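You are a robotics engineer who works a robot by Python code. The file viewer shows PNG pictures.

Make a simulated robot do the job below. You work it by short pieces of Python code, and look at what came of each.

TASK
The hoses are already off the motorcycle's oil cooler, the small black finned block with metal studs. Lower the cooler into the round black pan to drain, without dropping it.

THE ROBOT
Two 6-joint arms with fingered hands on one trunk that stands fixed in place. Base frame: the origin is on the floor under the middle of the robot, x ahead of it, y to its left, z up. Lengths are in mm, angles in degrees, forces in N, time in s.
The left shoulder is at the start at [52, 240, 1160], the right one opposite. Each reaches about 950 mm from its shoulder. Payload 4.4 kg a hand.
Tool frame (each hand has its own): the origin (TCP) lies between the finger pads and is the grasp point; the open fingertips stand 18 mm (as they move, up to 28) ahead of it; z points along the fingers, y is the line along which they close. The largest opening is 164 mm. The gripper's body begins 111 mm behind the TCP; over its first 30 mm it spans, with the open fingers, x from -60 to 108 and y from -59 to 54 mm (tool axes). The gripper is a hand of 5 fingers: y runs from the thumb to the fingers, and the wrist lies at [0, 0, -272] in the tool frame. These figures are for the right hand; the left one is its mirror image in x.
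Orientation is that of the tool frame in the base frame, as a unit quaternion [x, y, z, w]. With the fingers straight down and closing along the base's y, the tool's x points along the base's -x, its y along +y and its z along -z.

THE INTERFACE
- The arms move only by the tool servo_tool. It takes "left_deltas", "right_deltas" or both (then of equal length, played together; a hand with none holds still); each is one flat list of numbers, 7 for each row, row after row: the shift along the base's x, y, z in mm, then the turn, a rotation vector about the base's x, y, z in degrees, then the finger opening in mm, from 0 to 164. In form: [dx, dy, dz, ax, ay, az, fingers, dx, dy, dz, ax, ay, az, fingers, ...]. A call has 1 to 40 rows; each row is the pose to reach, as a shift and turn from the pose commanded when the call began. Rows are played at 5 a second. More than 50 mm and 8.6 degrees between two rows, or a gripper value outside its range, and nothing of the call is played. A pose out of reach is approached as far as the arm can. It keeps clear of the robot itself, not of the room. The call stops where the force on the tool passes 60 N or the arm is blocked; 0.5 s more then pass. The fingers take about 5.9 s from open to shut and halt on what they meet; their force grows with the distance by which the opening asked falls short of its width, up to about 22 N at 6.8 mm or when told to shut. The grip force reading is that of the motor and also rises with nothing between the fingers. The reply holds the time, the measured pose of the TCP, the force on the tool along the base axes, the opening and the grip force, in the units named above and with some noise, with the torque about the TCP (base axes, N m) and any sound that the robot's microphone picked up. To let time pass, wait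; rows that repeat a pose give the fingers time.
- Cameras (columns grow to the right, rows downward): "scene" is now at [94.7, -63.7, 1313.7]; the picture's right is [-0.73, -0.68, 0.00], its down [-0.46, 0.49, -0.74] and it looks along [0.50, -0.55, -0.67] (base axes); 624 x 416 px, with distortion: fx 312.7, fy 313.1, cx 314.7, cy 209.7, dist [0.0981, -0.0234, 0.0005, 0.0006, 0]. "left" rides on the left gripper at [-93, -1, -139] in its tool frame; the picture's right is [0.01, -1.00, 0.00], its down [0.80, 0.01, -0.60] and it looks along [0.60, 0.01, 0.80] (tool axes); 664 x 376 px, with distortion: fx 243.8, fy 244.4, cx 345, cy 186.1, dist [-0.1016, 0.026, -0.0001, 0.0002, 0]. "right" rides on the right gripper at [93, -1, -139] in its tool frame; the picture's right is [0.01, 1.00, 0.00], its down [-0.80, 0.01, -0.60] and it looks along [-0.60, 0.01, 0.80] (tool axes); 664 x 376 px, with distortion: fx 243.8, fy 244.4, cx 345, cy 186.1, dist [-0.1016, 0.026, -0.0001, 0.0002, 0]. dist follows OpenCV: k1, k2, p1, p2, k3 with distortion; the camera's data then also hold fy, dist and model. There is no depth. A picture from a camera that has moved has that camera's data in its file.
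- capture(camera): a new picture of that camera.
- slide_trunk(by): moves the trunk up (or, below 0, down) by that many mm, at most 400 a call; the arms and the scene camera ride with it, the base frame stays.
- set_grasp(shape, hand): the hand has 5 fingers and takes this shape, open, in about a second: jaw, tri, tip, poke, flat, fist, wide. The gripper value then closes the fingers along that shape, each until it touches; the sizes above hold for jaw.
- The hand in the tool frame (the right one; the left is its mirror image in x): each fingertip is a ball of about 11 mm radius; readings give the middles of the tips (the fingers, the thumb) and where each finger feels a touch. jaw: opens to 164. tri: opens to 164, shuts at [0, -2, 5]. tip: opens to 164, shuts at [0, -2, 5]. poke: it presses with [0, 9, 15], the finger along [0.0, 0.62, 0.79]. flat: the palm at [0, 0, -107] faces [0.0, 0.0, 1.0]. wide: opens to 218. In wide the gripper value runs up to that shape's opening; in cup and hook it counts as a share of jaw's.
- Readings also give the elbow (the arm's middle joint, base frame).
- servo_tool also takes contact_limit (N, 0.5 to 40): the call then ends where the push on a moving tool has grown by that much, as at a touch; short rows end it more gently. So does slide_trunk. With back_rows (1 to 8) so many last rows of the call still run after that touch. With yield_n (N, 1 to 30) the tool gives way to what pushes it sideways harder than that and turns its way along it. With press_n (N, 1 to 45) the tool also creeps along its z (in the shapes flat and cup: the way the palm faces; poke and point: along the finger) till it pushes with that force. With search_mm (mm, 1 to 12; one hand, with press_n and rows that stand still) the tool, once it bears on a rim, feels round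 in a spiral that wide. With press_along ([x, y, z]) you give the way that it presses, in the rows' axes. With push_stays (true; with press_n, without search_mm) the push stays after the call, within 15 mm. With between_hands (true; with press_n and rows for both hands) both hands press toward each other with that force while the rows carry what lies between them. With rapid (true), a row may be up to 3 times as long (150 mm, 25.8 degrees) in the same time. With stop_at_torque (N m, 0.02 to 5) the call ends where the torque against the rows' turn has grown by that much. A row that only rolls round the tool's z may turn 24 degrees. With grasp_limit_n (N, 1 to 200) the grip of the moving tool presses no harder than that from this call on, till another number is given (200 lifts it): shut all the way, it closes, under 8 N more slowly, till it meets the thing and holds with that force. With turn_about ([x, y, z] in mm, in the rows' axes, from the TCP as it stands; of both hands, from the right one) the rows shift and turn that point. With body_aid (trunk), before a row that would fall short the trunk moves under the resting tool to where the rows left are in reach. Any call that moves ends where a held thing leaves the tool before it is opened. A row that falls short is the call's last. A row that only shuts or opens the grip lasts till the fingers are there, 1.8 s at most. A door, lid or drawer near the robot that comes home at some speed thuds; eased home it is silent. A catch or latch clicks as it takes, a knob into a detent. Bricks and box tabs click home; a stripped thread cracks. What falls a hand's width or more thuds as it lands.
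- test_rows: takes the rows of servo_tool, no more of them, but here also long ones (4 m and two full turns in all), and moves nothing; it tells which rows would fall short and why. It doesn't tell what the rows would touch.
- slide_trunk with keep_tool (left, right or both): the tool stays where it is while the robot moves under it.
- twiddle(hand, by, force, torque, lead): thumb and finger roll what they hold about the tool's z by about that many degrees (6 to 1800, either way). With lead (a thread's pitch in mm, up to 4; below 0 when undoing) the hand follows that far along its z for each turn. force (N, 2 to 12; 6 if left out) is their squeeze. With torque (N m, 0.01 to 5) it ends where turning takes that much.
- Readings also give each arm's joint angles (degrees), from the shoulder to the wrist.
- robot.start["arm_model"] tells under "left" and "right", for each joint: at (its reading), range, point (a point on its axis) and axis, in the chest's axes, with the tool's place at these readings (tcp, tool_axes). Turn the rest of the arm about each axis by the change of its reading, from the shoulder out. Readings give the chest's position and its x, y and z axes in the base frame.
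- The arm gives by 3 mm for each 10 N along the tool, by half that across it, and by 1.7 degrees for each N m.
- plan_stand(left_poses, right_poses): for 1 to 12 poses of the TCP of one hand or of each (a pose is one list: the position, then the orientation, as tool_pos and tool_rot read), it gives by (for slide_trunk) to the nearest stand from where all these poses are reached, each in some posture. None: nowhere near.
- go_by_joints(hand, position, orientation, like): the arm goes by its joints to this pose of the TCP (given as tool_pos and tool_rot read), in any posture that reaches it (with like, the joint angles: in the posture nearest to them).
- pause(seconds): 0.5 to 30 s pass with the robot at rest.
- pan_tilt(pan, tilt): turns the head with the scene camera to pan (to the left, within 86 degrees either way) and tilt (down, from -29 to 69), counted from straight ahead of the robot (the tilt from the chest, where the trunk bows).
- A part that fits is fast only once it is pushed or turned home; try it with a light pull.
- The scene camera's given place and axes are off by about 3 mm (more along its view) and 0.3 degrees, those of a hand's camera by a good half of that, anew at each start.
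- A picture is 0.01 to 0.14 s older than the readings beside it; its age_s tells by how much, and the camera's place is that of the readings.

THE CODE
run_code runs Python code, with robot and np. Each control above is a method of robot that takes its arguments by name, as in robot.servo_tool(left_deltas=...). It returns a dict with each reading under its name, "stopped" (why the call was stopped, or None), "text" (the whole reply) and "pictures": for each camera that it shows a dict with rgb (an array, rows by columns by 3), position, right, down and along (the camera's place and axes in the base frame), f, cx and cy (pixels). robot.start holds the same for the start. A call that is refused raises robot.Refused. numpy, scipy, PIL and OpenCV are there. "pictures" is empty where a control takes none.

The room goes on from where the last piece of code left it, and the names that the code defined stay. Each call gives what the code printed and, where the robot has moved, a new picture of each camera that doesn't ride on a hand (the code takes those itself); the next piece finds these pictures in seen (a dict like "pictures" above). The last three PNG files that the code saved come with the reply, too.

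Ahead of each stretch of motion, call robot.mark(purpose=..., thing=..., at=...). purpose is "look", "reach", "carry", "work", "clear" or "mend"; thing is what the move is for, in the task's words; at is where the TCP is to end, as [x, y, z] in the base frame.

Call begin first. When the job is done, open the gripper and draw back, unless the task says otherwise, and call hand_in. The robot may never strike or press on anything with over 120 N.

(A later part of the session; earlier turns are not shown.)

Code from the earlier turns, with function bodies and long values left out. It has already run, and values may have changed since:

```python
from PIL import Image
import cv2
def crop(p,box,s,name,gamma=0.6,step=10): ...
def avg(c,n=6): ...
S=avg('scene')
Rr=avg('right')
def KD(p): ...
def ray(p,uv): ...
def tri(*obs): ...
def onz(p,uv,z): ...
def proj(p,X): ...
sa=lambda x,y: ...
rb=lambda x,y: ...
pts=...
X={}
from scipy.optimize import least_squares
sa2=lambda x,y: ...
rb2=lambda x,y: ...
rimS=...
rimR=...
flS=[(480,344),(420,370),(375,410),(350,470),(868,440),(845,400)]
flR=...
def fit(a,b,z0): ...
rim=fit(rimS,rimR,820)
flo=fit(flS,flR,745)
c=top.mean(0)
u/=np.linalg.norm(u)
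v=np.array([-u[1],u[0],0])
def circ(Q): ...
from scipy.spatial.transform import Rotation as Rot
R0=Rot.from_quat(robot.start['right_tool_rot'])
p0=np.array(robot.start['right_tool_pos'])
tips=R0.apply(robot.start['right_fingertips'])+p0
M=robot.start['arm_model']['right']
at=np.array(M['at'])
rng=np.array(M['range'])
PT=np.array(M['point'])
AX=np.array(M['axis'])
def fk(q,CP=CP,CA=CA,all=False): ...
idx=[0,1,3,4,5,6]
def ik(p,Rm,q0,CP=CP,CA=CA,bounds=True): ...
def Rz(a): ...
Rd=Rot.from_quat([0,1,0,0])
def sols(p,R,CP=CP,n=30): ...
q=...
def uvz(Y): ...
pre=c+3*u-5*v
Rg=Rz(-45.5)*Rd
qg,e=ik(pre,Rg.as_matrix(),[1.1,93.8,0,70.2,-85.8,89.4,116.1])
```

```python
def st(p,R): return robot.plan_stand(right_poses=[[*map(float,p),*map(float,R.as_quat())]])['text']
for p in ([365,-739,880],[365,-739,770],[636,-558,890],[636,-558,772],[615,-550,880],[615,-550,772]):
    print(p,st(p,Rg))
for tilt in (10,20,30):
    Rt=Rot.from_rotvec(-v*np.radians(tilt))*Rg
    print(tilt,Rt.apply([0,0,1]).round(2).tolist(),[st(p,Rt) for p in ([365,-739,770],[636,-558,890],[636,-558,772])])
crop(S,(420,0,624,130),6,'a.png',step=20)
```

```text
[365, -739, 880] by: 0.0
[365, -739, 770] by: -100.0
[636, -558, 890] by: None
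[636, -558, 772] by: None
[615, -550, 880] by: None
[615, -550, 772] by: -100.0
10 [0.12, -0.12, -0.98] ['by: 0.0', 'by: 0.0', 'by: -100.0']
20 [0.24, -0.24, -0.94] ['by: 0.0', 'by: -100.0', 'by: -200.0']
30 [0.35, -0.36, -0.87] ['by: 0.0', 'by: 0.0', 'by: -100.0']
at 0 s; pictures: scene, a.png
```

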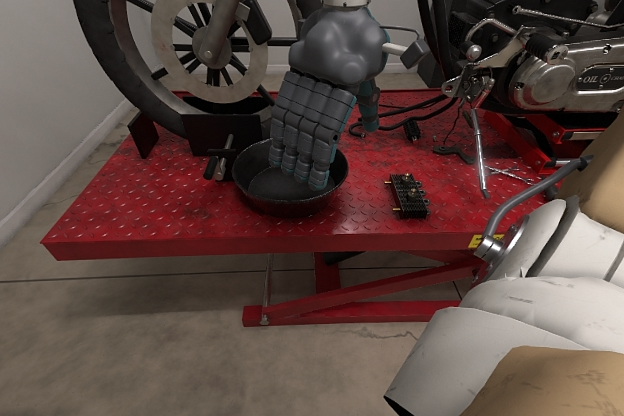

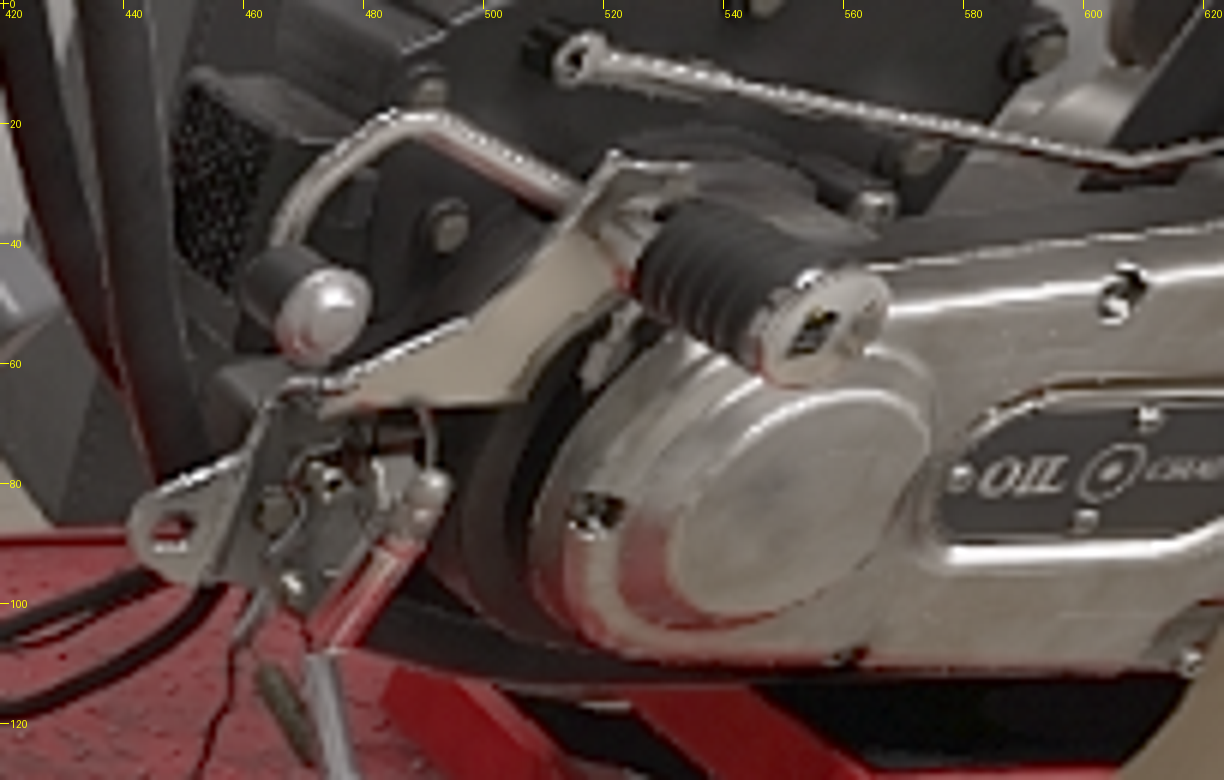

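```python
robot.mark(purpose='look',thing="oil cooler and the motorcycle's pegs above it",at=[float(x) for x in p0])
r=robot.pan_tilt(pan=-70,tilt=27);print(r['text'])
S2=avg('scene');print({k:np.round(v_,4).tolist() for k,v_ in S2.items() if k in('position','along','right')})
crop(S2,(0,0,624,416),2,'a.png',step=50)
```

```text
t: 1.3
left_tool_pos: [662.3, 241.2, 818.6]
left_tool_rot: [-0.001, 1.0, 0.001, -0.001]
left_contact_force: [-0.3, 0.6, 0.5]
left_wrist_torque: [0.0, 0.0, 0.0]
left_width: 163.9
left_grasp_force: 0.0
left_shape: jaw
left_fingertips: [[-41.8, 92.6, 6.0], [-13.9, 92.9, 5.7], [13.5, 93.3, 6.3], [42.1, 93.4, 6.2], [-0.1, -97.0, 2.8]]
left_joint angles: [55.9, 16.5, 0.0, 64.9, 18.7, -116.0, 100.0]
left_elbow: [354.0, 285.1, 975.0]
right_tool_pos: [375.3, -423.2, 1048.5]
right_tool_rot: [-0.001, 1.0, 0.0, -0.002]
right_contact_force: [0.0, -0.1, 0.6]
right_wrist_torque: [0.01, 0.03, 0.01]
right_width: 163.8
right_grasp_force: 0.0
right_shape: jaw
right_fingertips: [[43.0, 93.5, 7.0], [14.0, 92.9, 5.8], [-14.0, 92.8, 7.3], [-43.0, 92.8, 6.2], [-0.3, -95.9, 3.4]]
right_joint angles: [10.1, 124.6, 0.0, 116.1, -55.9, 81.4, 114.4]
right_elbow: [60.3, -532.6, 1355.9]
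trunk travel left (down, up): [-404.0, 338.0]
chest position: [21.6, -2.4, 1151.1]
chest axes: [[0.9982, 0.0001, -0.0597], [0.0, 1.0, 0.0017], [0.0597, -0.0017, 0.9982]]
head pan, tilt: [-70.1, 27.1]
{'position': [69.1, -88.4, 1336.4], 'right': [-0.9402, -0.3406, 0.0053], 'along': [0.3004, -0.8362, -0.4588]}
at 1 s; pictures: scene, a.png
```

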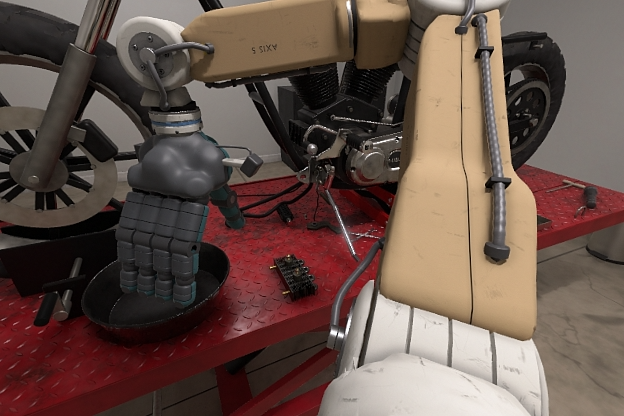

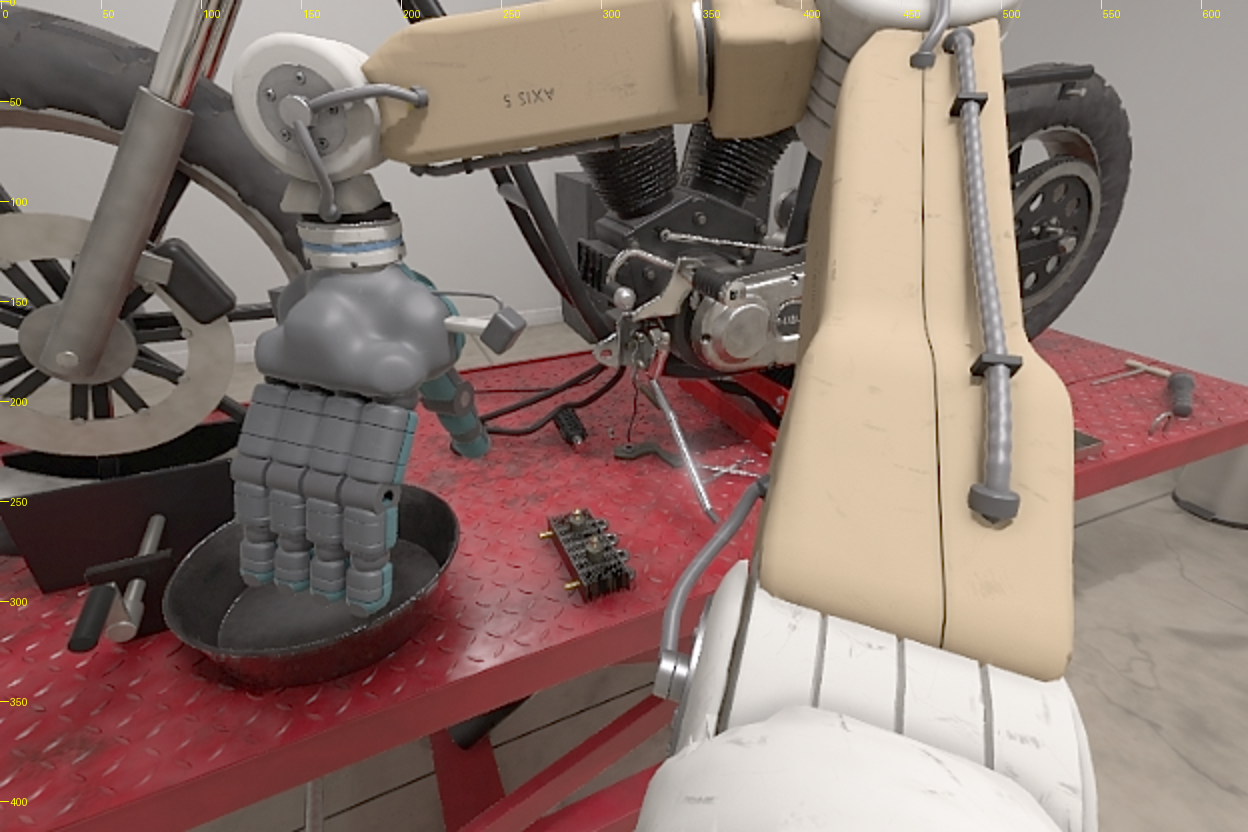

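```python
def gray(p): return cv2.cvtColor((255*(p['rgb']/255.)**.6).astype(np.float32),cv2.COLOR_RGB2GRAY)
def patch(p,Y,e1,e2,n,h):
    g=np.arange(-n,n+1)*h;A,B=np.meshgrid(g,g)
    Q=Y+A.reshape(-1,1)*e1+B.reshape(-1,1)*e2
    m=proj(p,Q).reshape(2*n+1,2*n+1,2).astype(np.float32)
    return cv2.remap(gray(p),m[...,0],m[...,1],cv2.INTER_CUBIC)
def match(pa,pb,px,d0=900,w=8):
    o,d=ray(pa,px);Y=o+d*d0
    e1=np.cross(d,[0,0,1]);e1/=np.linalg.norm(e1);e2=np.cross(d,e1);h=d0/312/5
    T=patch(pa,Y,e1,e2,w*5,h);I=patch(pb,Y,e1,e2,w*5+60,h)
    Rr_=cv2.matchTemplate(I,T,cv2.TM_CCOEFF_NORMED);j,i=np.unravel_index(Rr_.argmax(),Rr_.shape)
    return proj(pb,Y+(i-60)*h*e1+(j-60)*h*e2)[0],Rr_.max()
for nm,px in {'shift peg':(473,51),'foot peg':(556,53),'stand tip':(485,192),'stand top':(473,108),'bracket':(448,87),'lever bend':(488,20),'rod end':(516,10),'stud near':sa(520,370),'stud far':sa(442,190),'nip':sa(300,590),'crank':sa2(170,390)}.items():
    q,s=match(S,S2,px);Y,e=tri((S,px),(S2,q));print(nm,q,round(s,2),uvz(Y),round(e[0],1))
crop(S2,(270,110,400,210),8,'a.png')
```

```text
shift peg [311.1 147.8] 0.94 [ 124.2 -113.4 1084. ] 0.9
foot peg [366.1 145.3] 0.84 [  19.5 -226.7 1104.7] 1.2
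stand tip [355.6 256.1] 0.88 [ -24.2 -191.9  786. ] 0.9
stand top [326.2 189. ] 0.85 [ 156.2 -180.7  933.2] 0.7
bracket [302.  175.7] 0.82 [ 176.6 -105.4  983.6] 0.5
lever bend [315.1 125.6] 0.92 [ 167.7 -145.2 1134. ] 0.6
rod end [332.6 117.8] 0.81 [ 207.7 -222.4 1142.7] 0.3
stud near [297.1 269.5] 0.74 [  7.7 -17.3 770.1] 0.5
stud far [288.2 256.6] 0.9 [ 59.3  -9.4 783.7] 0.4
nip [284.2 292.4] 0.93 [-45.9  41.5 751.6] 0.5
crank [ 59.8 313.3] 0.95 [ 43.  517.3 807.4] 0.3
at 1 s; pictures: a.png
```

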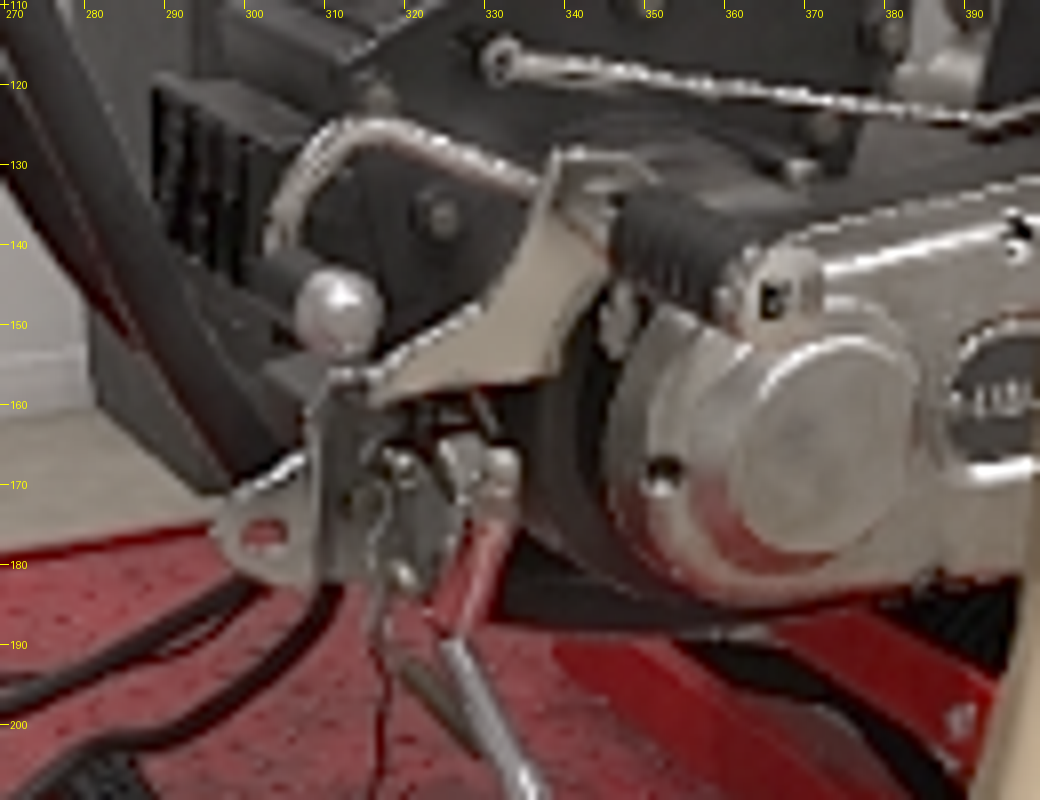

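```python
Rt=Rot.from_rotvec(-v*np.radians(15))*Rg
pre=c-28*u-9*v;pre[2]=880
qg,e=ik(pre,Rt.as_matrix(),qg);print(pre,qg,e)
for s in np.linspace(0,1,5):
    p,Rm,js=fk(at+s*(qg-at),all=True);print(uvz(p),uvz(js[5]),uvz(js[3]))
q=qg
for P_ in ([-15,-9,825],[0,-9,772],[0,-9,870],[15,70,890],[30,150,890],[45,230,890],[60,305,880],[60,305,775]):
    Y=c+P_[0]*u+P_[1]*v;Y[2]=P_[2];q,e=ik(Y,Rt.as_matrix(),q);print(P_,q,round(e,1))
```

```text
[ 340.3 -719.7  880. ] [-27.1 110.7   0.   82.3 -71.7  57.1 123.3] 47.6566600691186
[-220.2  220.  1052.4] [-221.9  219.4 1324.4] [-356.3  -78.3 1352.7]
[-155.   209.1 1012.1] [-159.3  192.9 1283.6] [-338.4  -77.5 1330.9]
[-91.1 170.5 963.8] [-106.   150.1 1234.6] [-326.1  -81.8 1307.2]
[-35.8 102.1 912.4] [ -66.4   90.9 1182.5] [-320.   -90.7 1283.4]
[  3.7   4.9 865.3] [ -43.6   17.1 1132.8] [-320.1 -103.7 1261.1]
[-15, -9, 825] [-35.8 110.7   0.   85.8 -72.3  44.  125.1] 18.2
[0, -9, 772] [-21.3  91.7   0.   85.2 -94.8  54.9 128.5] 0.0
[0, -9, 870] [-29.1 110.7   0.   80.6 -70.   53.1 120.8] 25.6
[15, 70, 890] [-31.6 121.3   0.   86.9 -64.6  46.4 128.6] 0.0
[30, 150, 890] [-48.8 144.1   0.   81.1 -31.8  35.5 117.2] 0.0
[45, 230, 890] [-46.7 147.    0.   84.3 -27.7  30.6 117.5] 45.0
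[60, 305, 880] [-44.5 147.    0.   88.2 -24.   24.4 115.4] 101.9
[60, 305, 775] [-54.4 147.    0.   90.8  -1.6  13.   92.7] 137.8
at 1 s; pictures: none, as the robot has not moved
```

```python
for w in (4,5,6):
    q,s=match(S,S2,(473.3,51.3),d0=850,w=w);Y,e=tri((S,(473.3,51.3)),(S2,q));print(q,round(s,2),uvz(Y))
print(uvz(tri((S,(473.3,51.5)),(S2,(311.8,148.7)))[0]))
def W(a,b,z): Y=c+a*u+b*v;Y[2]=z;return Y
for tilt in (0,4,6,8):
    Rt=Rot.from_rotvec(-v*np.radians(tilt))*Rg;q=[2,90,0,69,-89,89,115];print(tilt)
    for P_ in ([-3,-5,865],[3,-9,772],[5,-9,830],[20,60,875],[45,200,880],[60,305,865],[60,305,775]):
        q,e=ik(W(*P_),Rt.as_matrix(),q);print('  ',P_,q,round(e,1))
```

```text
[311.3 148.4] 0.95 [ 110.4 -107.7 1087.1]
[311.3 148.2] 0.96 [ 116.8 -110.7 1085.4]
[311.3 148.2] 0.96 [ 116.8 -110.7 1085.4]
[ 121.4 -113.7 1082.9]
0
   [-3, -5, 865] [ -0.8  90.9   0.   70.7 -87.9  86.7 115.9] 0.0
   [3, -9, 772] [   3.9   77.7    0.    65.4 -101.5   85.5  112.6] 0.0
   [5, -9, 830] [  3.   84.6   0.   67.3 -95.   87.7 113.8] 0.0
   [20, 60, 875] [  19.1   78.9    0.    67.4 -105.5  100.1  118.7] 0.0
   [45, 200, 880] [  43.4   59.9    0.    58.4 -130.5  110.5  120.1] 0.0
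   [60, 305, 865] [  58.6   47.3    0.    41.4 -146.7  106.2  117.8] 0.0
   [60, 305, 775] [  54.9   43.6    0.    34.7 -148.    95.7  115.8] 0.0
4
   [-3, -5, 865] [-12.   98.4   0.   75.9 -79.7  74.6 118.1] 0.0
   [3, -9, 772] [ -2.5  80.8   0.   71.3 -98.7  78.4 116.4] 0.0
   [5, -9, 830] [ -5.1  89.3   0.   73.  -90.   78.7 117.2] 0.0
   [20, 60, 875] [  12.9   82.6    0.    73.3 -101.7   93.4  122.5] 0.0
   [45, 200, 880] [  39.2   61.3    0.    65.4 -128.7  108.1  123.9] 0.0
   [60, 305, 865] [  53.7   47.8    0.    51.  -145.4  106.3  121.5] 0.0
   [60, 305, 775] [  49.1   43.9    0.    45.8 -147.3   96.4  120. ] 0.0
6
   [-3, -5, 865] [-21.3 105.1   0.   78.1 -71.9  65.2 117.8] 0.0
   [3, -9, 772] [ -5.6  82.5   0.   74.  -97.6  74.6 118.3] 0.0
   [5, -9, 830] [ -9.5  92.2   0.   75.6 -87.4  73.6 118.7] 0.0
   [20, 60, 875] [   9.6   84.7    0.    76.1 -100.    89.7  124.3] 0.0
   [45, 200, 880] [  37.2   62.     0.    68.6 -128.1  106.8  125.6] 0.0
   [60, 305, 865] [  51.6   48.1    0.    55.  -145.2  106.1  123.2] 0.0
   [60, 305, 775] [  46.8   43.9    0.    50.2 -147.3   96.3  121.8] 0.0
8
   [-3, -5, 865] [-28.8 110.7   0.   78.9 -65.   57.8 116.6] 4.5
   [3, -9, 772] [ -8.8  84.2   0.   76.5 -96.7  70.7 120.3] 0.0
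   [5, -9, 830] [-14.4  95.4   0.   78.1 -84.5  67.9 120.1] 0.0
   [20, 60, 875] [  6.3  86.9   0.   78.7 -98.4  85.8 126.1] 0.0
   [45, 200, 880] [  35.3   62.7    0.    71.6 -127.6  105.4  127.3] 0.0
   [60, 305, 865] [  49.6   48.2    0.    58.7 -145.1  105.6  124.7] 0.0
   [60, 305, 775] [  44.8   44.     0.    54.2 -147.6   95.9  123.4] 0.0
at 1 s; pictures: none, as the robot has not moved
```

```python
Rt=Rot.from_rotvec(-v*np.radians(2))*Rg
pre=W(0,-8,865)
qg,e=ik(pre,Rt.as_matrix(),[2,90,0,69,-89,89,115]);print(pre,qg,e)
def show(r):
    print('stopped:',r['stopped']);print('\n'.join(l for l in r['text'].split('\n') if not l.startswith('left_')))
robot.mark(purpose='reach',thing='oil cooler',at=[float(x) for x in W(3,-9,772)])
r=robot.set_grasp(shape='tri',hand='right');show(r)
r=robot.go_by_joints(hand='right',position=pre.tolist(),orientation=Rt.as_quat().tolist(),like=qg.tolist());show(r)
R1=avg('right');S3=avg('scene')
crop(R1,(0,0,664,376),2,'a.png',step=50)
crop(S3,(200,100,400,330),5,'b.png',step=20)
```

```text
[ 360.6 -738.9  865. ] [ -4.8  93.4   0.   72.3 -85.2  82.  116.4] 2.7242502229448203e-13
stopped: None
t: 2.2
right_tool_pos: [375.2, -423.2, 1048.5]
right_tool_rot: [-0.001, 1.0, 0.0, -0.002]
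right_contact_force: [0.2, -0.2, 0.2]
right_wrist_torque: [0.02, 0.01, -0.02]
right_width: 163.8
right_grasp_force: 0.0
right_shape: tri
right_fingertips: [[43.0, 93.5, 7.0], [14.0, 92.9, 5.8], [-14.0, 92.8, 7.3], [-43.0, 92.8, 6.2], [-0.3, -95.9, 3.4]]
right_joint angles: [10.1, 124.6, 0.0, 116.1, -55.9, 81.4, 114.4]
right_elbow: [60.3, -532.6, 1355.9]
trunk travel left (down, up): [-404.0, 338.0]
chest position: [21.6, -2.4, 1151.1]
chest axes: [[0.9982, 0.0001, -0.0597], [0.0, 1.0, 0.0017], [0.0597, -0.0017, 0.9982]]
head pan, tilt: [-70.1, 27.1]
stopped: None
t: 4.2
right_tool_pos: [363.2, -741.4, 862.4]
right_tool_rot: [0.387, 0.922, -0.003, 0.015]
right_contact_force: [-0.4, 0.4, 0.0]
right_wrist_torque: [-0.01, 0.03, -0.01]
right_width: 163.8
right_grasp_force: 0.1
right_shape: tri
right_fingertips: [[43.0, 93.5, 7.0], [14.0, 92.9, 5.8], [-14.0, 92.8, 7.3], [-43.0, 92.8, 6.2], [-0.3, -95.9, 3.4]]
right_joint angles: [-6.7, 95.0, 0.0, 72.5, -82.7, 80.5, 116.1]
right_elbow: [52.1, -593.9, 1178.4]
trunk travel left (down, up): [-404.0, 338.0]
chest position: [21.7, -3.0, 1151.7]
chest axes: [[0.9982, 0.0001, -0.0595], [0.0001, 1.0, 0.0032], [0.0595, -0.0032, 0.9982]]
head pan, tilt: [-70.1, 27.1]
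at 4 s; pictures: scene, a.png, b.png
```

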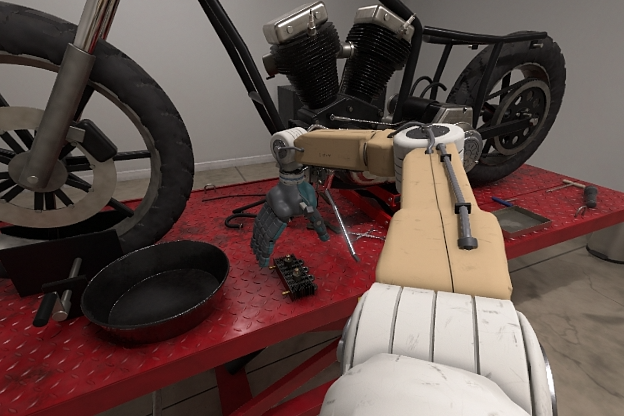

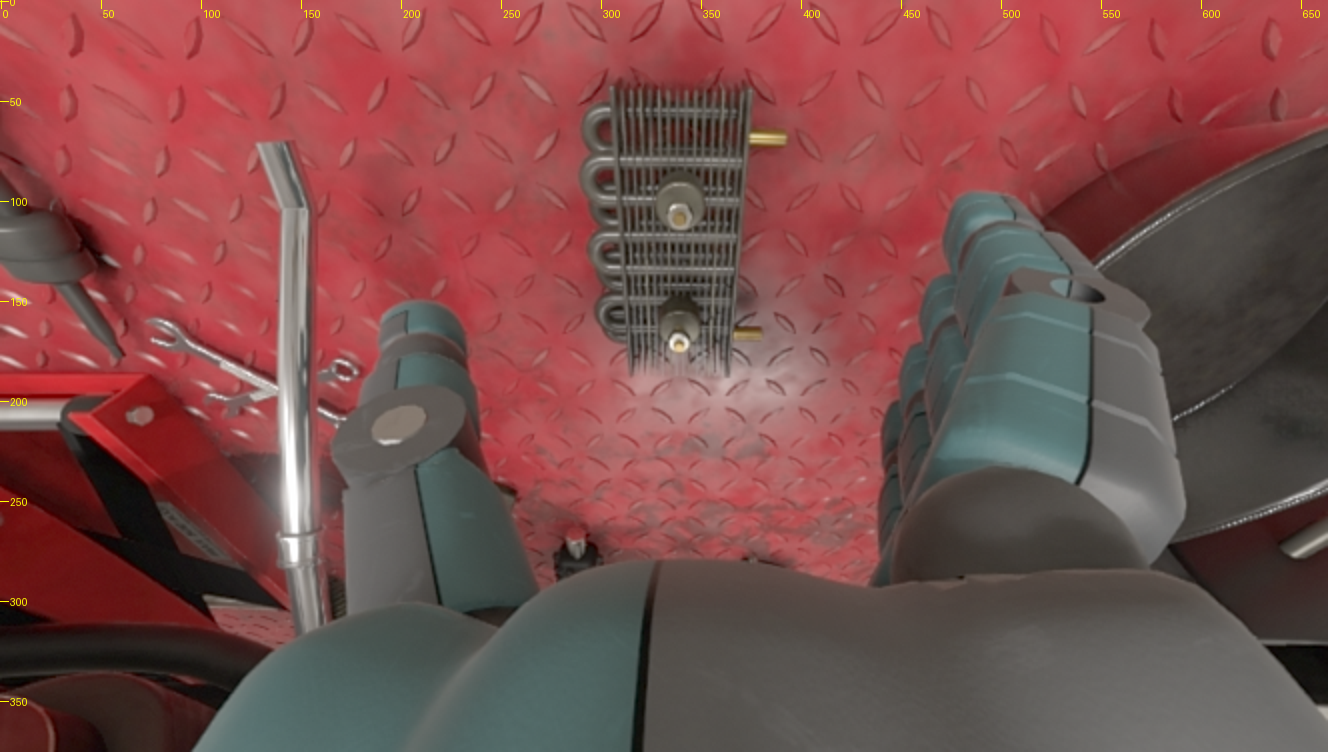

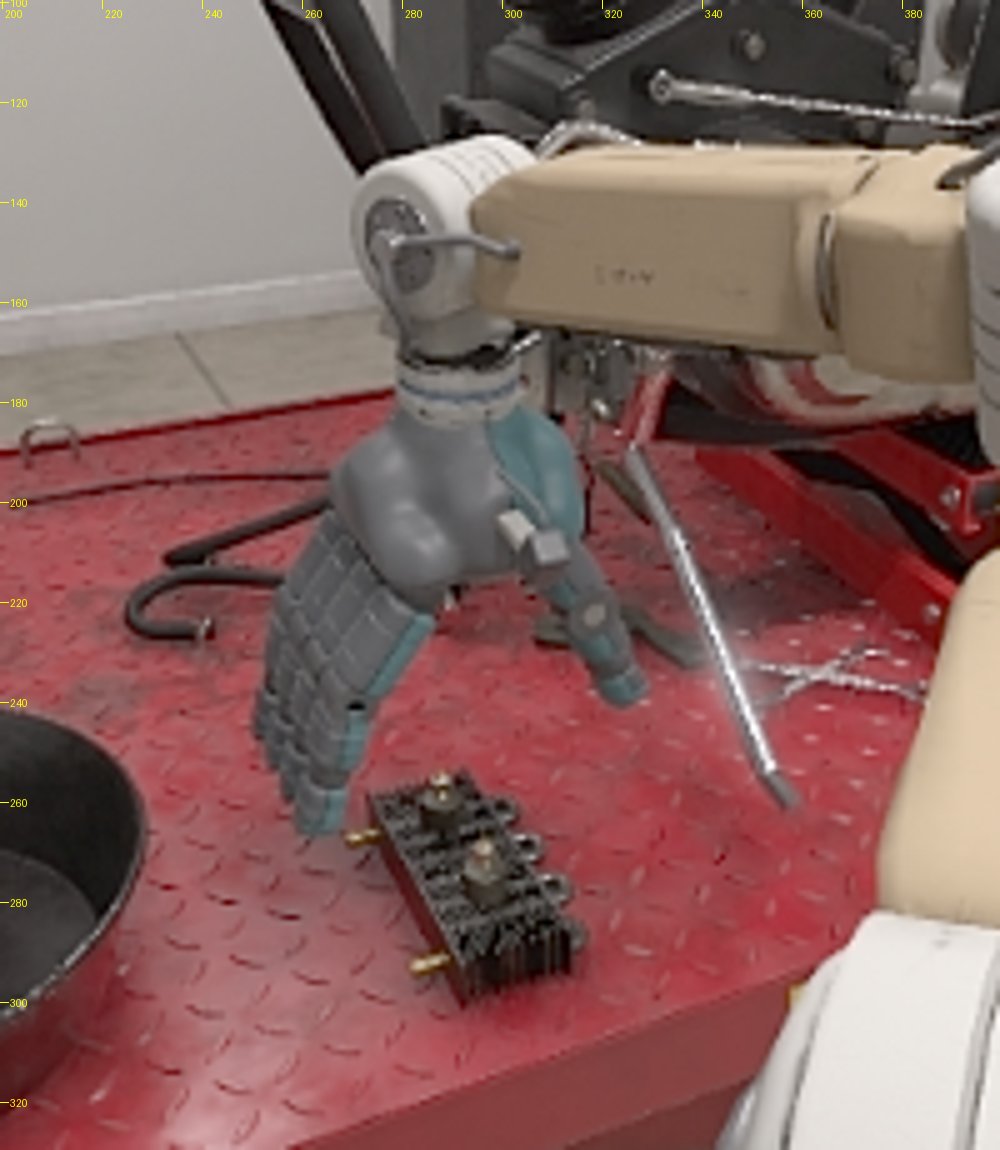

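```python
crop(R1,(275,30,410,200),7,'a.png')
crop(S3,(70,230,240,350),7,'b.png')
crop(R1,(520,40,664,290),4,'c.png',step=20)
```

```text
at 4 s; pictures: a.png, b.png, c.png
```

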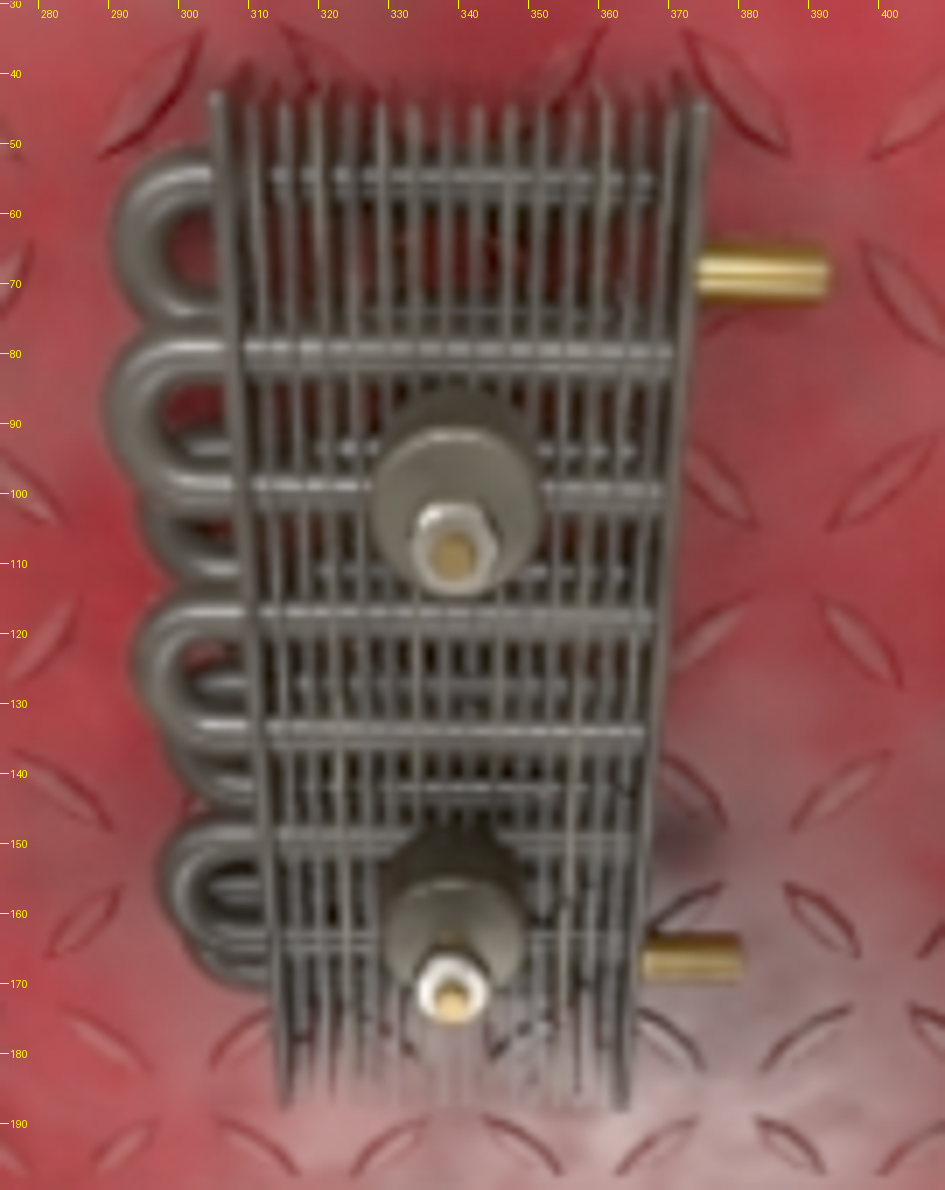

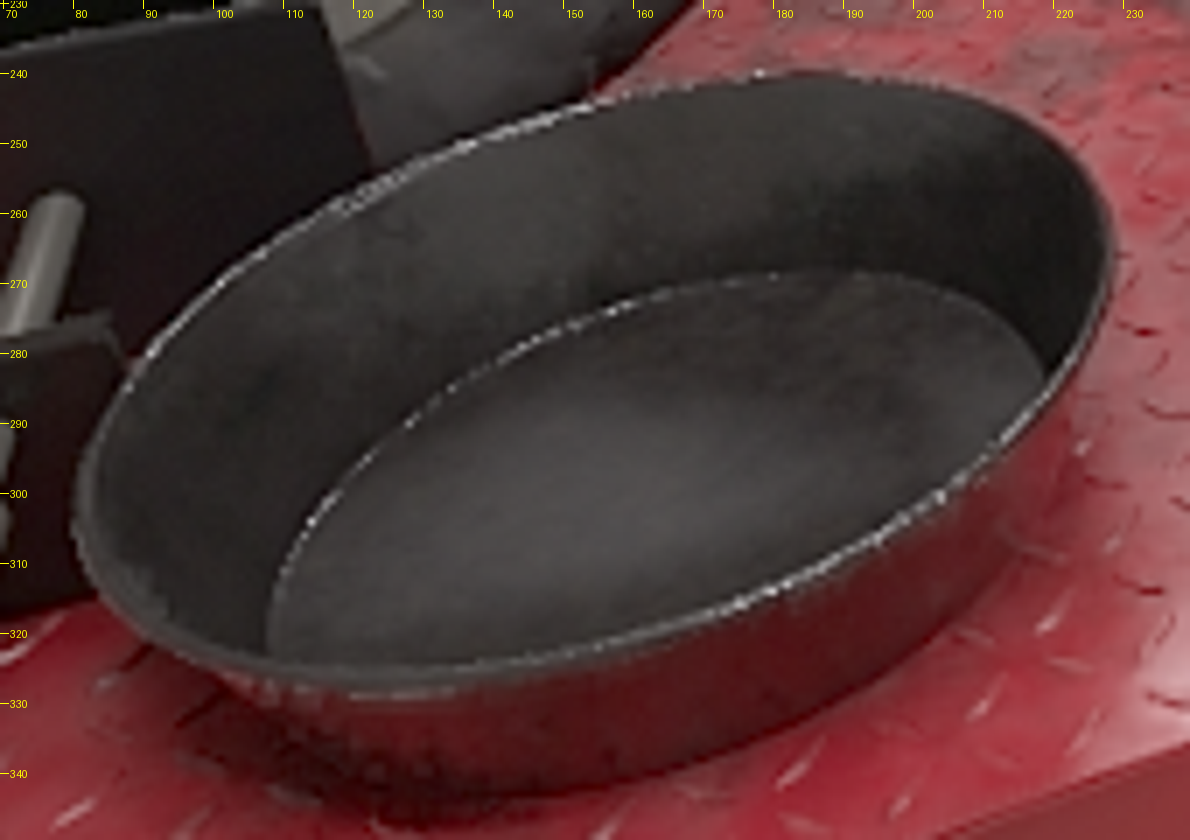

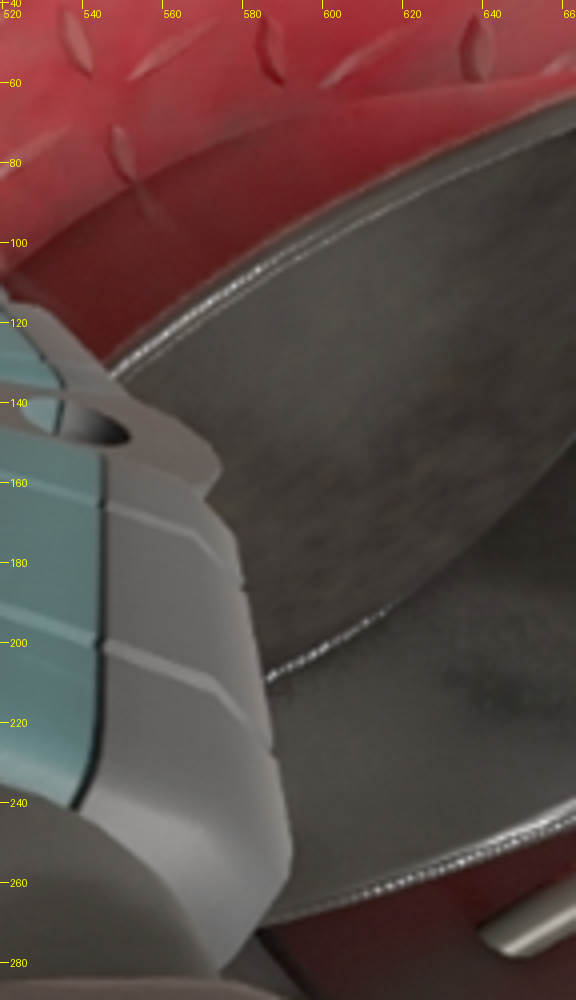

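```python
r1=lambda x,y:(275+x/7-.5,30+y/7-.5)
s3=lambda x,y:(70+x/7-.5,230+y/7-.5)
r1c=lambda x,y:(520+x/4-.5,40+y/4-.5)
o1={'near_nip_top':(706,100),'near_bend_top':(214,92),'far_nip_top':(627,1108),'far_bend_top':(281,1108),'stud_near':(453,556),'stud_far':(452,1002),'nip_near_tip':(829,277),'nip_far_tip':(743,957),'boss_near':(456,508),'boss_far':(452,940)}
rim3=[(150,353),(225,280),(340,205),(465,146),(580,107),(760,76),(900,82),(1010,120),(1080,185),(1108,260),(1075,360),(1010,435),(940,497),(770,592),(600,648),(400,680),(250,668),(140,620),(85,520),(100,440)]
fl3=[(268,630),(311,521),(410,423),(520,347),(615,310),(775,276),(900,277),(1000,320)]
rim1=[(120,370),(190,315),(260,268),(400,185),(560,110),(380,888),(470,857),(560,822)]
fl1=[(275,676),(325,648),(385,610),(500,520),(560,455)]
def adj(p,w):
    B=np.stack([p['right'],p['down'],p['along']],1);q=dict(p)
    q['position']=p['position']+B@w[:3];B2=B@Rot.from_rotvec(np.radians(w[3:])).as_matrix()
    q['right'],q['down'],q['along']=B2.T;return q
keys=list(o1)
def res(x):
    ws,wr=x[:6],x[6:12];a,b,cc,d=adj(S,ws),adj(S3,ws),adj(Rr,wr),adj(R1,wr)
    out=[ws/np.array([3,3,5,.3,.3,.3]),wr/np.array([1.8,1.8,3,.18,.18,.18])]
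    Y=x[20:].reshape(-1,3)
    for k,y in zip(keys,Y):
        out+= [(proj(a,y)[0]-sa(*pts[k][0]))/.5,(proj(cc,y)[0]-rb(*pts[k][1]))/.5,(proj(d,y)[0]-r1(*o1[k]))/.5]
    out.append((Y[:4,2]-Y[:4,2].mean())/1.)
    for cv,Ls in((x[12:16],(rimS,rim3,rimR,rim1)),(x[16:20],(flS,fl3,flR,fl1))):
        for p,f,L in zip((a,b,cc,d),(sa2,s3,rb2,r1c),Ls):
            out.append(np.array([np.linalg.norm(onz(p,f(*t),cv[2])[:2]-cv[:2])-cv[3] for t in L])/2)
    return np.concatenate(out)
x0=np.r_[np.zeros(12),rim,flo,np.concatenate([X[k] for k in keys])]
B=least_squares(res,x0);x=B.x
print(np.round(x[:12],2).tolist(),np.std(B.fun))
print('rim',x[12:16],uvz(x[12:15]),'floor',x[16:20],uvz(x[16:19]))
for k,y in zip(keys,x[20:].reshape(-1,3)): print(k,uvz(y),uvz(tri((Rr,rb(*pts[k][1])),(R1,r1(*o1[k])))[0]))
ws,wr=x[:6],x[6:12];Sa,Ra,R1a=adj(S,ws),adj(Rr,wr),adj(R1,wr)
for k in ('near_nip_bot','near_bend_bot'): print(k,uvz(tri((Sa,sa(*pts[k][0])),(Ra,rb(*pts[k][1])))[0]))
# table height by plane sweep
for cu,cv_ in((-60,80),(-100,0),(-50,-90),(20,90)):
    sc=[]
    for z in np.arange(725,760,1.):
        A=patch(Ra,W(cu,cv_,z),u,v,22,1);Bq=patch(R1a,W(cu,cv_,z),u,v,22,1)
        hp=lambda I:cv2.GaussianBlur(I,(0,0),1)-cv2.GaussianBlur(I,(0,0),5)
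        sc.append((np.corrcoef(hp(A).ravel(),hp(Bq).ravel())[0,1],z))
    print(cu,cv_,max(sc))
for px,z in (((108,240),752),((102,412),767),((130,665),767),((157,885),767)): print(uvz(onz(R1a,r1(*px),z)))
```

```text
[3.19, 0.46, 3.04, -0.39, 0.23, -0.08, -1.11, -0.74, -3.97, 0.01, -0.08, 0.0] 0.6300629439583066
rim [ 646.8 -568.5  804.6  160.8] [ 79.  315.7 804.6] floor [ 644.  -566.4  726.9  129.5] [ 75.6 315.1 726.9]
near_nip_top [-67.3  18.7 755.1] [-63.7  20.6 745.6]
near_bend_top [-67.4 -43.9 755.5] [-63.3 -43.2 746.6]
far_nip_top [ 98.4  17.8 754.8] [105.2  19.9 746.4]
far_bend_top [ 98.7 -46.1 754.7] [107.1 -45.8 744.3]
stud_near [-18.4 -13.3 789.2] [-13.2 -12.  780.6]
stud_far [ 51.1 -13.8 788.9] [ 57.1 -12.5 781. ]
nip_near_tip [-42.9  39.5 741.3] [-39.2  41.8 733.9]
nip_far_tip [ 74.6  38.6 741.3] [ 80.7  41.  733.1]
boss_near [-19.4 -13.2 773.9] [-14.3 -11.9 765.2]
boss_far [ 50.1 -14.  773.8] [ 56.4 -12.6 765.5]
near_nip_bot [-68.5  20.9 727.6]
near_bend_bot [-66.9 -44.5 725.3]
-60 80 (np.float64(0.3850689843768954), np.float64(725.0))
-100 0 (np.float64(0.08130145212549059), np.float64(759.0))
-50 -90 (np.float64(0.3001846977727127), np.float64(725.0))
20 90 (np.float64(0.0047140759609386644), np.float64(746.0))
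[-49.  -60.7 752. ]
[-30.2 -60.9 767. ]
[  6.5 -61.1 767. ]
[ 44.1 -61.2 767. ]
at 4 s; pictures: none, as the robot has not moved
```

```python
R1b=avg('right');S3b=avg('scene')
for a,b in((R1,R1b),(S3,S3b)):
    print(a['position'],b['position'],np.round(a['along'],4).tolist(),np.round(b['along'],4).tolist(),cv2.phaseCorrelate(gray(a)[:200,230:440],gray(b)[:200,230:440]))
rr=robot.capture(camera='right');print(rr['text'])
for k in keys:
    Y,e=tri((Rr,rb(*pts[k][1])),(R1b,r1(*o1[k])));Y2,e2=tri((S,sa(*pts[k][0])),(R1b,r1(*o1[k])))
    print(k,uvz(Y),round(e[0],1),uvz(Y2),round(e2[0],1),uvz(X[k]))
```

```text
[ 293.1 -671.2  997.5] [ 293.1 -671.2  997.5] [0.4441, -0.4364, -0.7826] [0.4441, -0.4364, -0.7826] ((0.0071258777100950965, 0.004148068107895142), 0.9960988566169032)
[  68.9  -90.3 1336.6] [  68.9  -90.3 1336.6] [0.3003, -0.8357, -0.4599] [0.3003, -0.8357, -0.4599] ((-0.0029823461841829157, 0.001827958398081364), 1.0003678241261729)
taken
near_nip_top [-63.7  20.6 745.6] 0.6 [-63.5  21.8 759.4] 2.7 [-78.4  30.  774.6]
near_bend_top [-63.3 -43.2 746.6] 0.8 [-64.6 -38.9 762.2] 2.9 [-76.2 -30.  773.6]
far_nip_top [105.2  19.9 746.4] 1.3 [102.2  21.  755.8] 2.9 [ 77.6  30.3 776.3]
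far_bend_top [107.1 -45.8 744.3] 1.5 [ 99.8 -41.8 758.2] 2.5 [ 76.9 -30.3 776.6]
stud_near [-13.2 -12.  780.6] 0.1 [-16.5  -9.5 793.7] 2.7 [-30.   -1.1 806. ]
stud_far [ 57.1 -12.5 781. ] 0.7 [ 52.6  -9.8 792.5] 3.2 [ 32.5   0.3 809.5]
nip_near_tip [-39.2  41.8 733.9] 0.7 [-39.1  42.5 742.8] 2.4 [-50.8  48.  755.1]
nip_far_tip [ 80.7  41.  733.1] 0.5 [ 77.8  42.1 743.8] 4.0 [ 56.3  50.3 763.6]
boss_near [-14.3 -11.9 765.2] 0.2 [-17.3  -9.4 778.2] 2.6 [-30.4  -1.4 790.5]
boss_far [ 56.4 -12.6 765.5] 0.3 [ 51.   -9.9 778.1] 3.3 [ 33.9  -0.7 793.3]
at 4 s; pictures: none, as the robot has not moved
```

```python
def ortho(p,z,ur=(-140,260),vr=(-200,200),h=.5):
    U,V=np.meshgrid(np.arange(*ur,h),np.arange(*vr,h),indexing='ij')
    Q=c+U.reshape(-1,1)*u+V.reshape(-1,1)*v;Q[:,2]=z
    Xc=Q-p['position'];d=Xc@p['along'];a=Xc@p['right']/d;b=Xc@p['down']/d;k1,k2,p1,p2,_=p['dist'];r2=a*a+b*b;f=1+k1*r2+k2*r2*r2
    mx=(a*f+2*p1*a*b+p2*(r2+2*a*a))*p['f']+p['cx'];my=(b*f+p1*(r2+2*b*b)+2*p2*a*b)*p['fy']+p['cy']
    return cv2.remap((255*(p['rgb']/255.)**.6).astype(np.float32),mx.reshape(U.shape).astype(np.float32),my.reshape(U.shape).astype(np.float32),cv2.INTER_CUBIC)
def ridge(I):
    g=I[...,0];e=np.abs(cv2.GaussianBlur(g,(0,0),1)-cv2.GaussianBlur(g,(0,0),4));e=cv2.GaussianBlur(e,(0,0),2);return e/(cv2.GaussianBlur(e,(0,0),15)+.1)
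zs=np.arange(700,750,2.)
O=[(ridge(ortho(Rr,z,h=1)),ridge(ortho(R1,z,h=1))) for z in zs]
for cu,cv_ in((-70,90),(-60,-110),(20,90),(40,-110),(160,0),(130,-110),(130,90)):
    sl=(slice(cu+140-35,cu+140+35),slice(cv_+200-35,cv_+200+35))
    sc=[np.corrcoef(a[sl].ravel(),b[sl].ravel())[0,1] for a,b in O];print(cu,cv_,zs[np.argmax(sc)],round(max(sc),2))
Image.fromarray(np.clip(np.hstack([ortho(Rr,716),ortho(R1,716)]),0,255).astype(np.uint8)).save('a.png')
```

```text
-70 90 700.0 0.26
-60 -110 700.0 0.02
20 90 712.0 0.62
40 -110 710.0 0.61
160 0 712.0 0.46
130 -110 708.0 0.8
130 90 712.0 0.52
at 4 s; pictures: a.png
```

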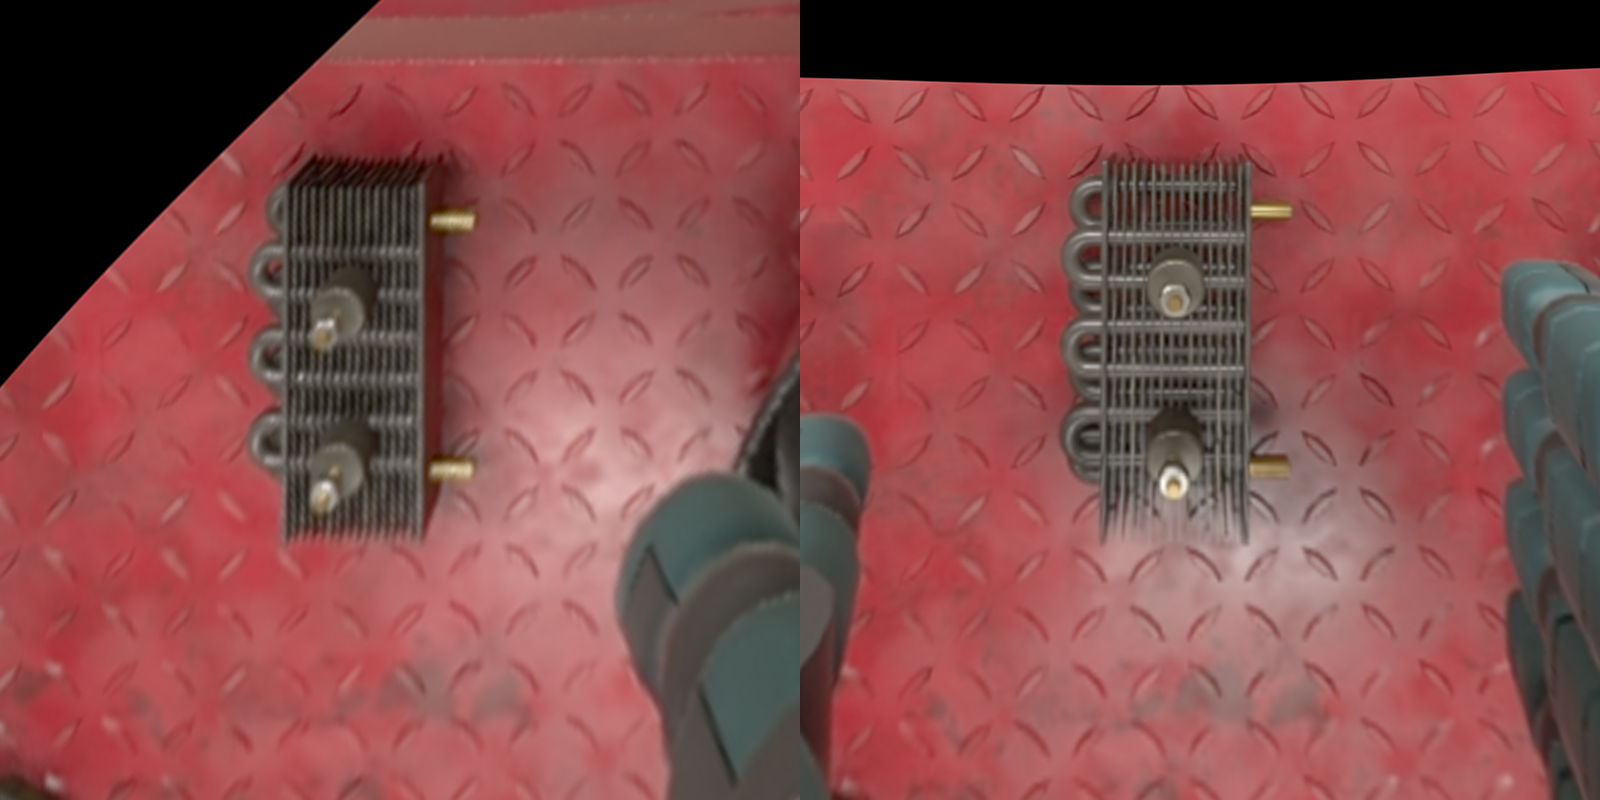

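```python
def ease(n): 
    t=np.arange(1,n+1)/n;return .5*t+.5*(3*t*t-2*t**3)
cur=np.array(r['right_tool_pos']);tgt=W(20,-19,795)
robot.mark(purpose='reach',thing='oil cooler',at=W(21,-19,744).tolist())
rows=[]
for s,t in zip(ease(6),np.arange(1,7)/6): rows+=[*((tgt-cur)*s),0,0,0,164-32*t]
r=robot.servo_tool(right_deltas=[float(a) for a in rows]);show(r);print(uvz(r['right_tool_pos']))
R2=avg('right');S4=avg('scene')
crop(R2,(0,0,664,376),2,'a.png',step=50)
crop(R2,(265,15,425,235),5,'b.png')
crop(S4,(200,100,400,330),5,'c.png',step=20)
```

```text
stopped: None
t: 5.9
right_tool_pos: [366.6, -759.9, 795.3]
right_tool_rot: [0.386, 0.922, -0.006, 0.015]
right_contact_force: [-0.2, 0.2, 0.6]
right_wrist_torque: [0.01, 0.01, 0.0]
right_width: 135.1
right_grasp_force: 9.7
right_shape: tri
right_fingertips: [[43.3, 77.1, 6.8], [13.5, 77.0, 7.3], [-14.1, 77.6, 7.0], [-43.2, 77.3, 7.6], [-0.1, -78.2, 4.9]]
right_joint angles: [1.5, 82.2, 0.0, 66.1, -97.3, 83.2, 112.2]
right_elbow: [67.8, -592.1, 1103.1]
right joints allow a turn about the tool's z of: [60.0, -280.0]
trunk travel left (down, up): [-404.0, 338.0]
chest position: [21.8, -3.3, 1151.7]
chest axes: [[0.9982, 0.0002, -0.0596], [0.0, 1.0, 0.0034], [0.0596, -0.0034, 0.9982]]
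head pan, tilt: [-70.1, 27.1]
[ 19.2 -18.4 795.3]
at 6 s; pictures: scene, a.png, b.png, c.png
```

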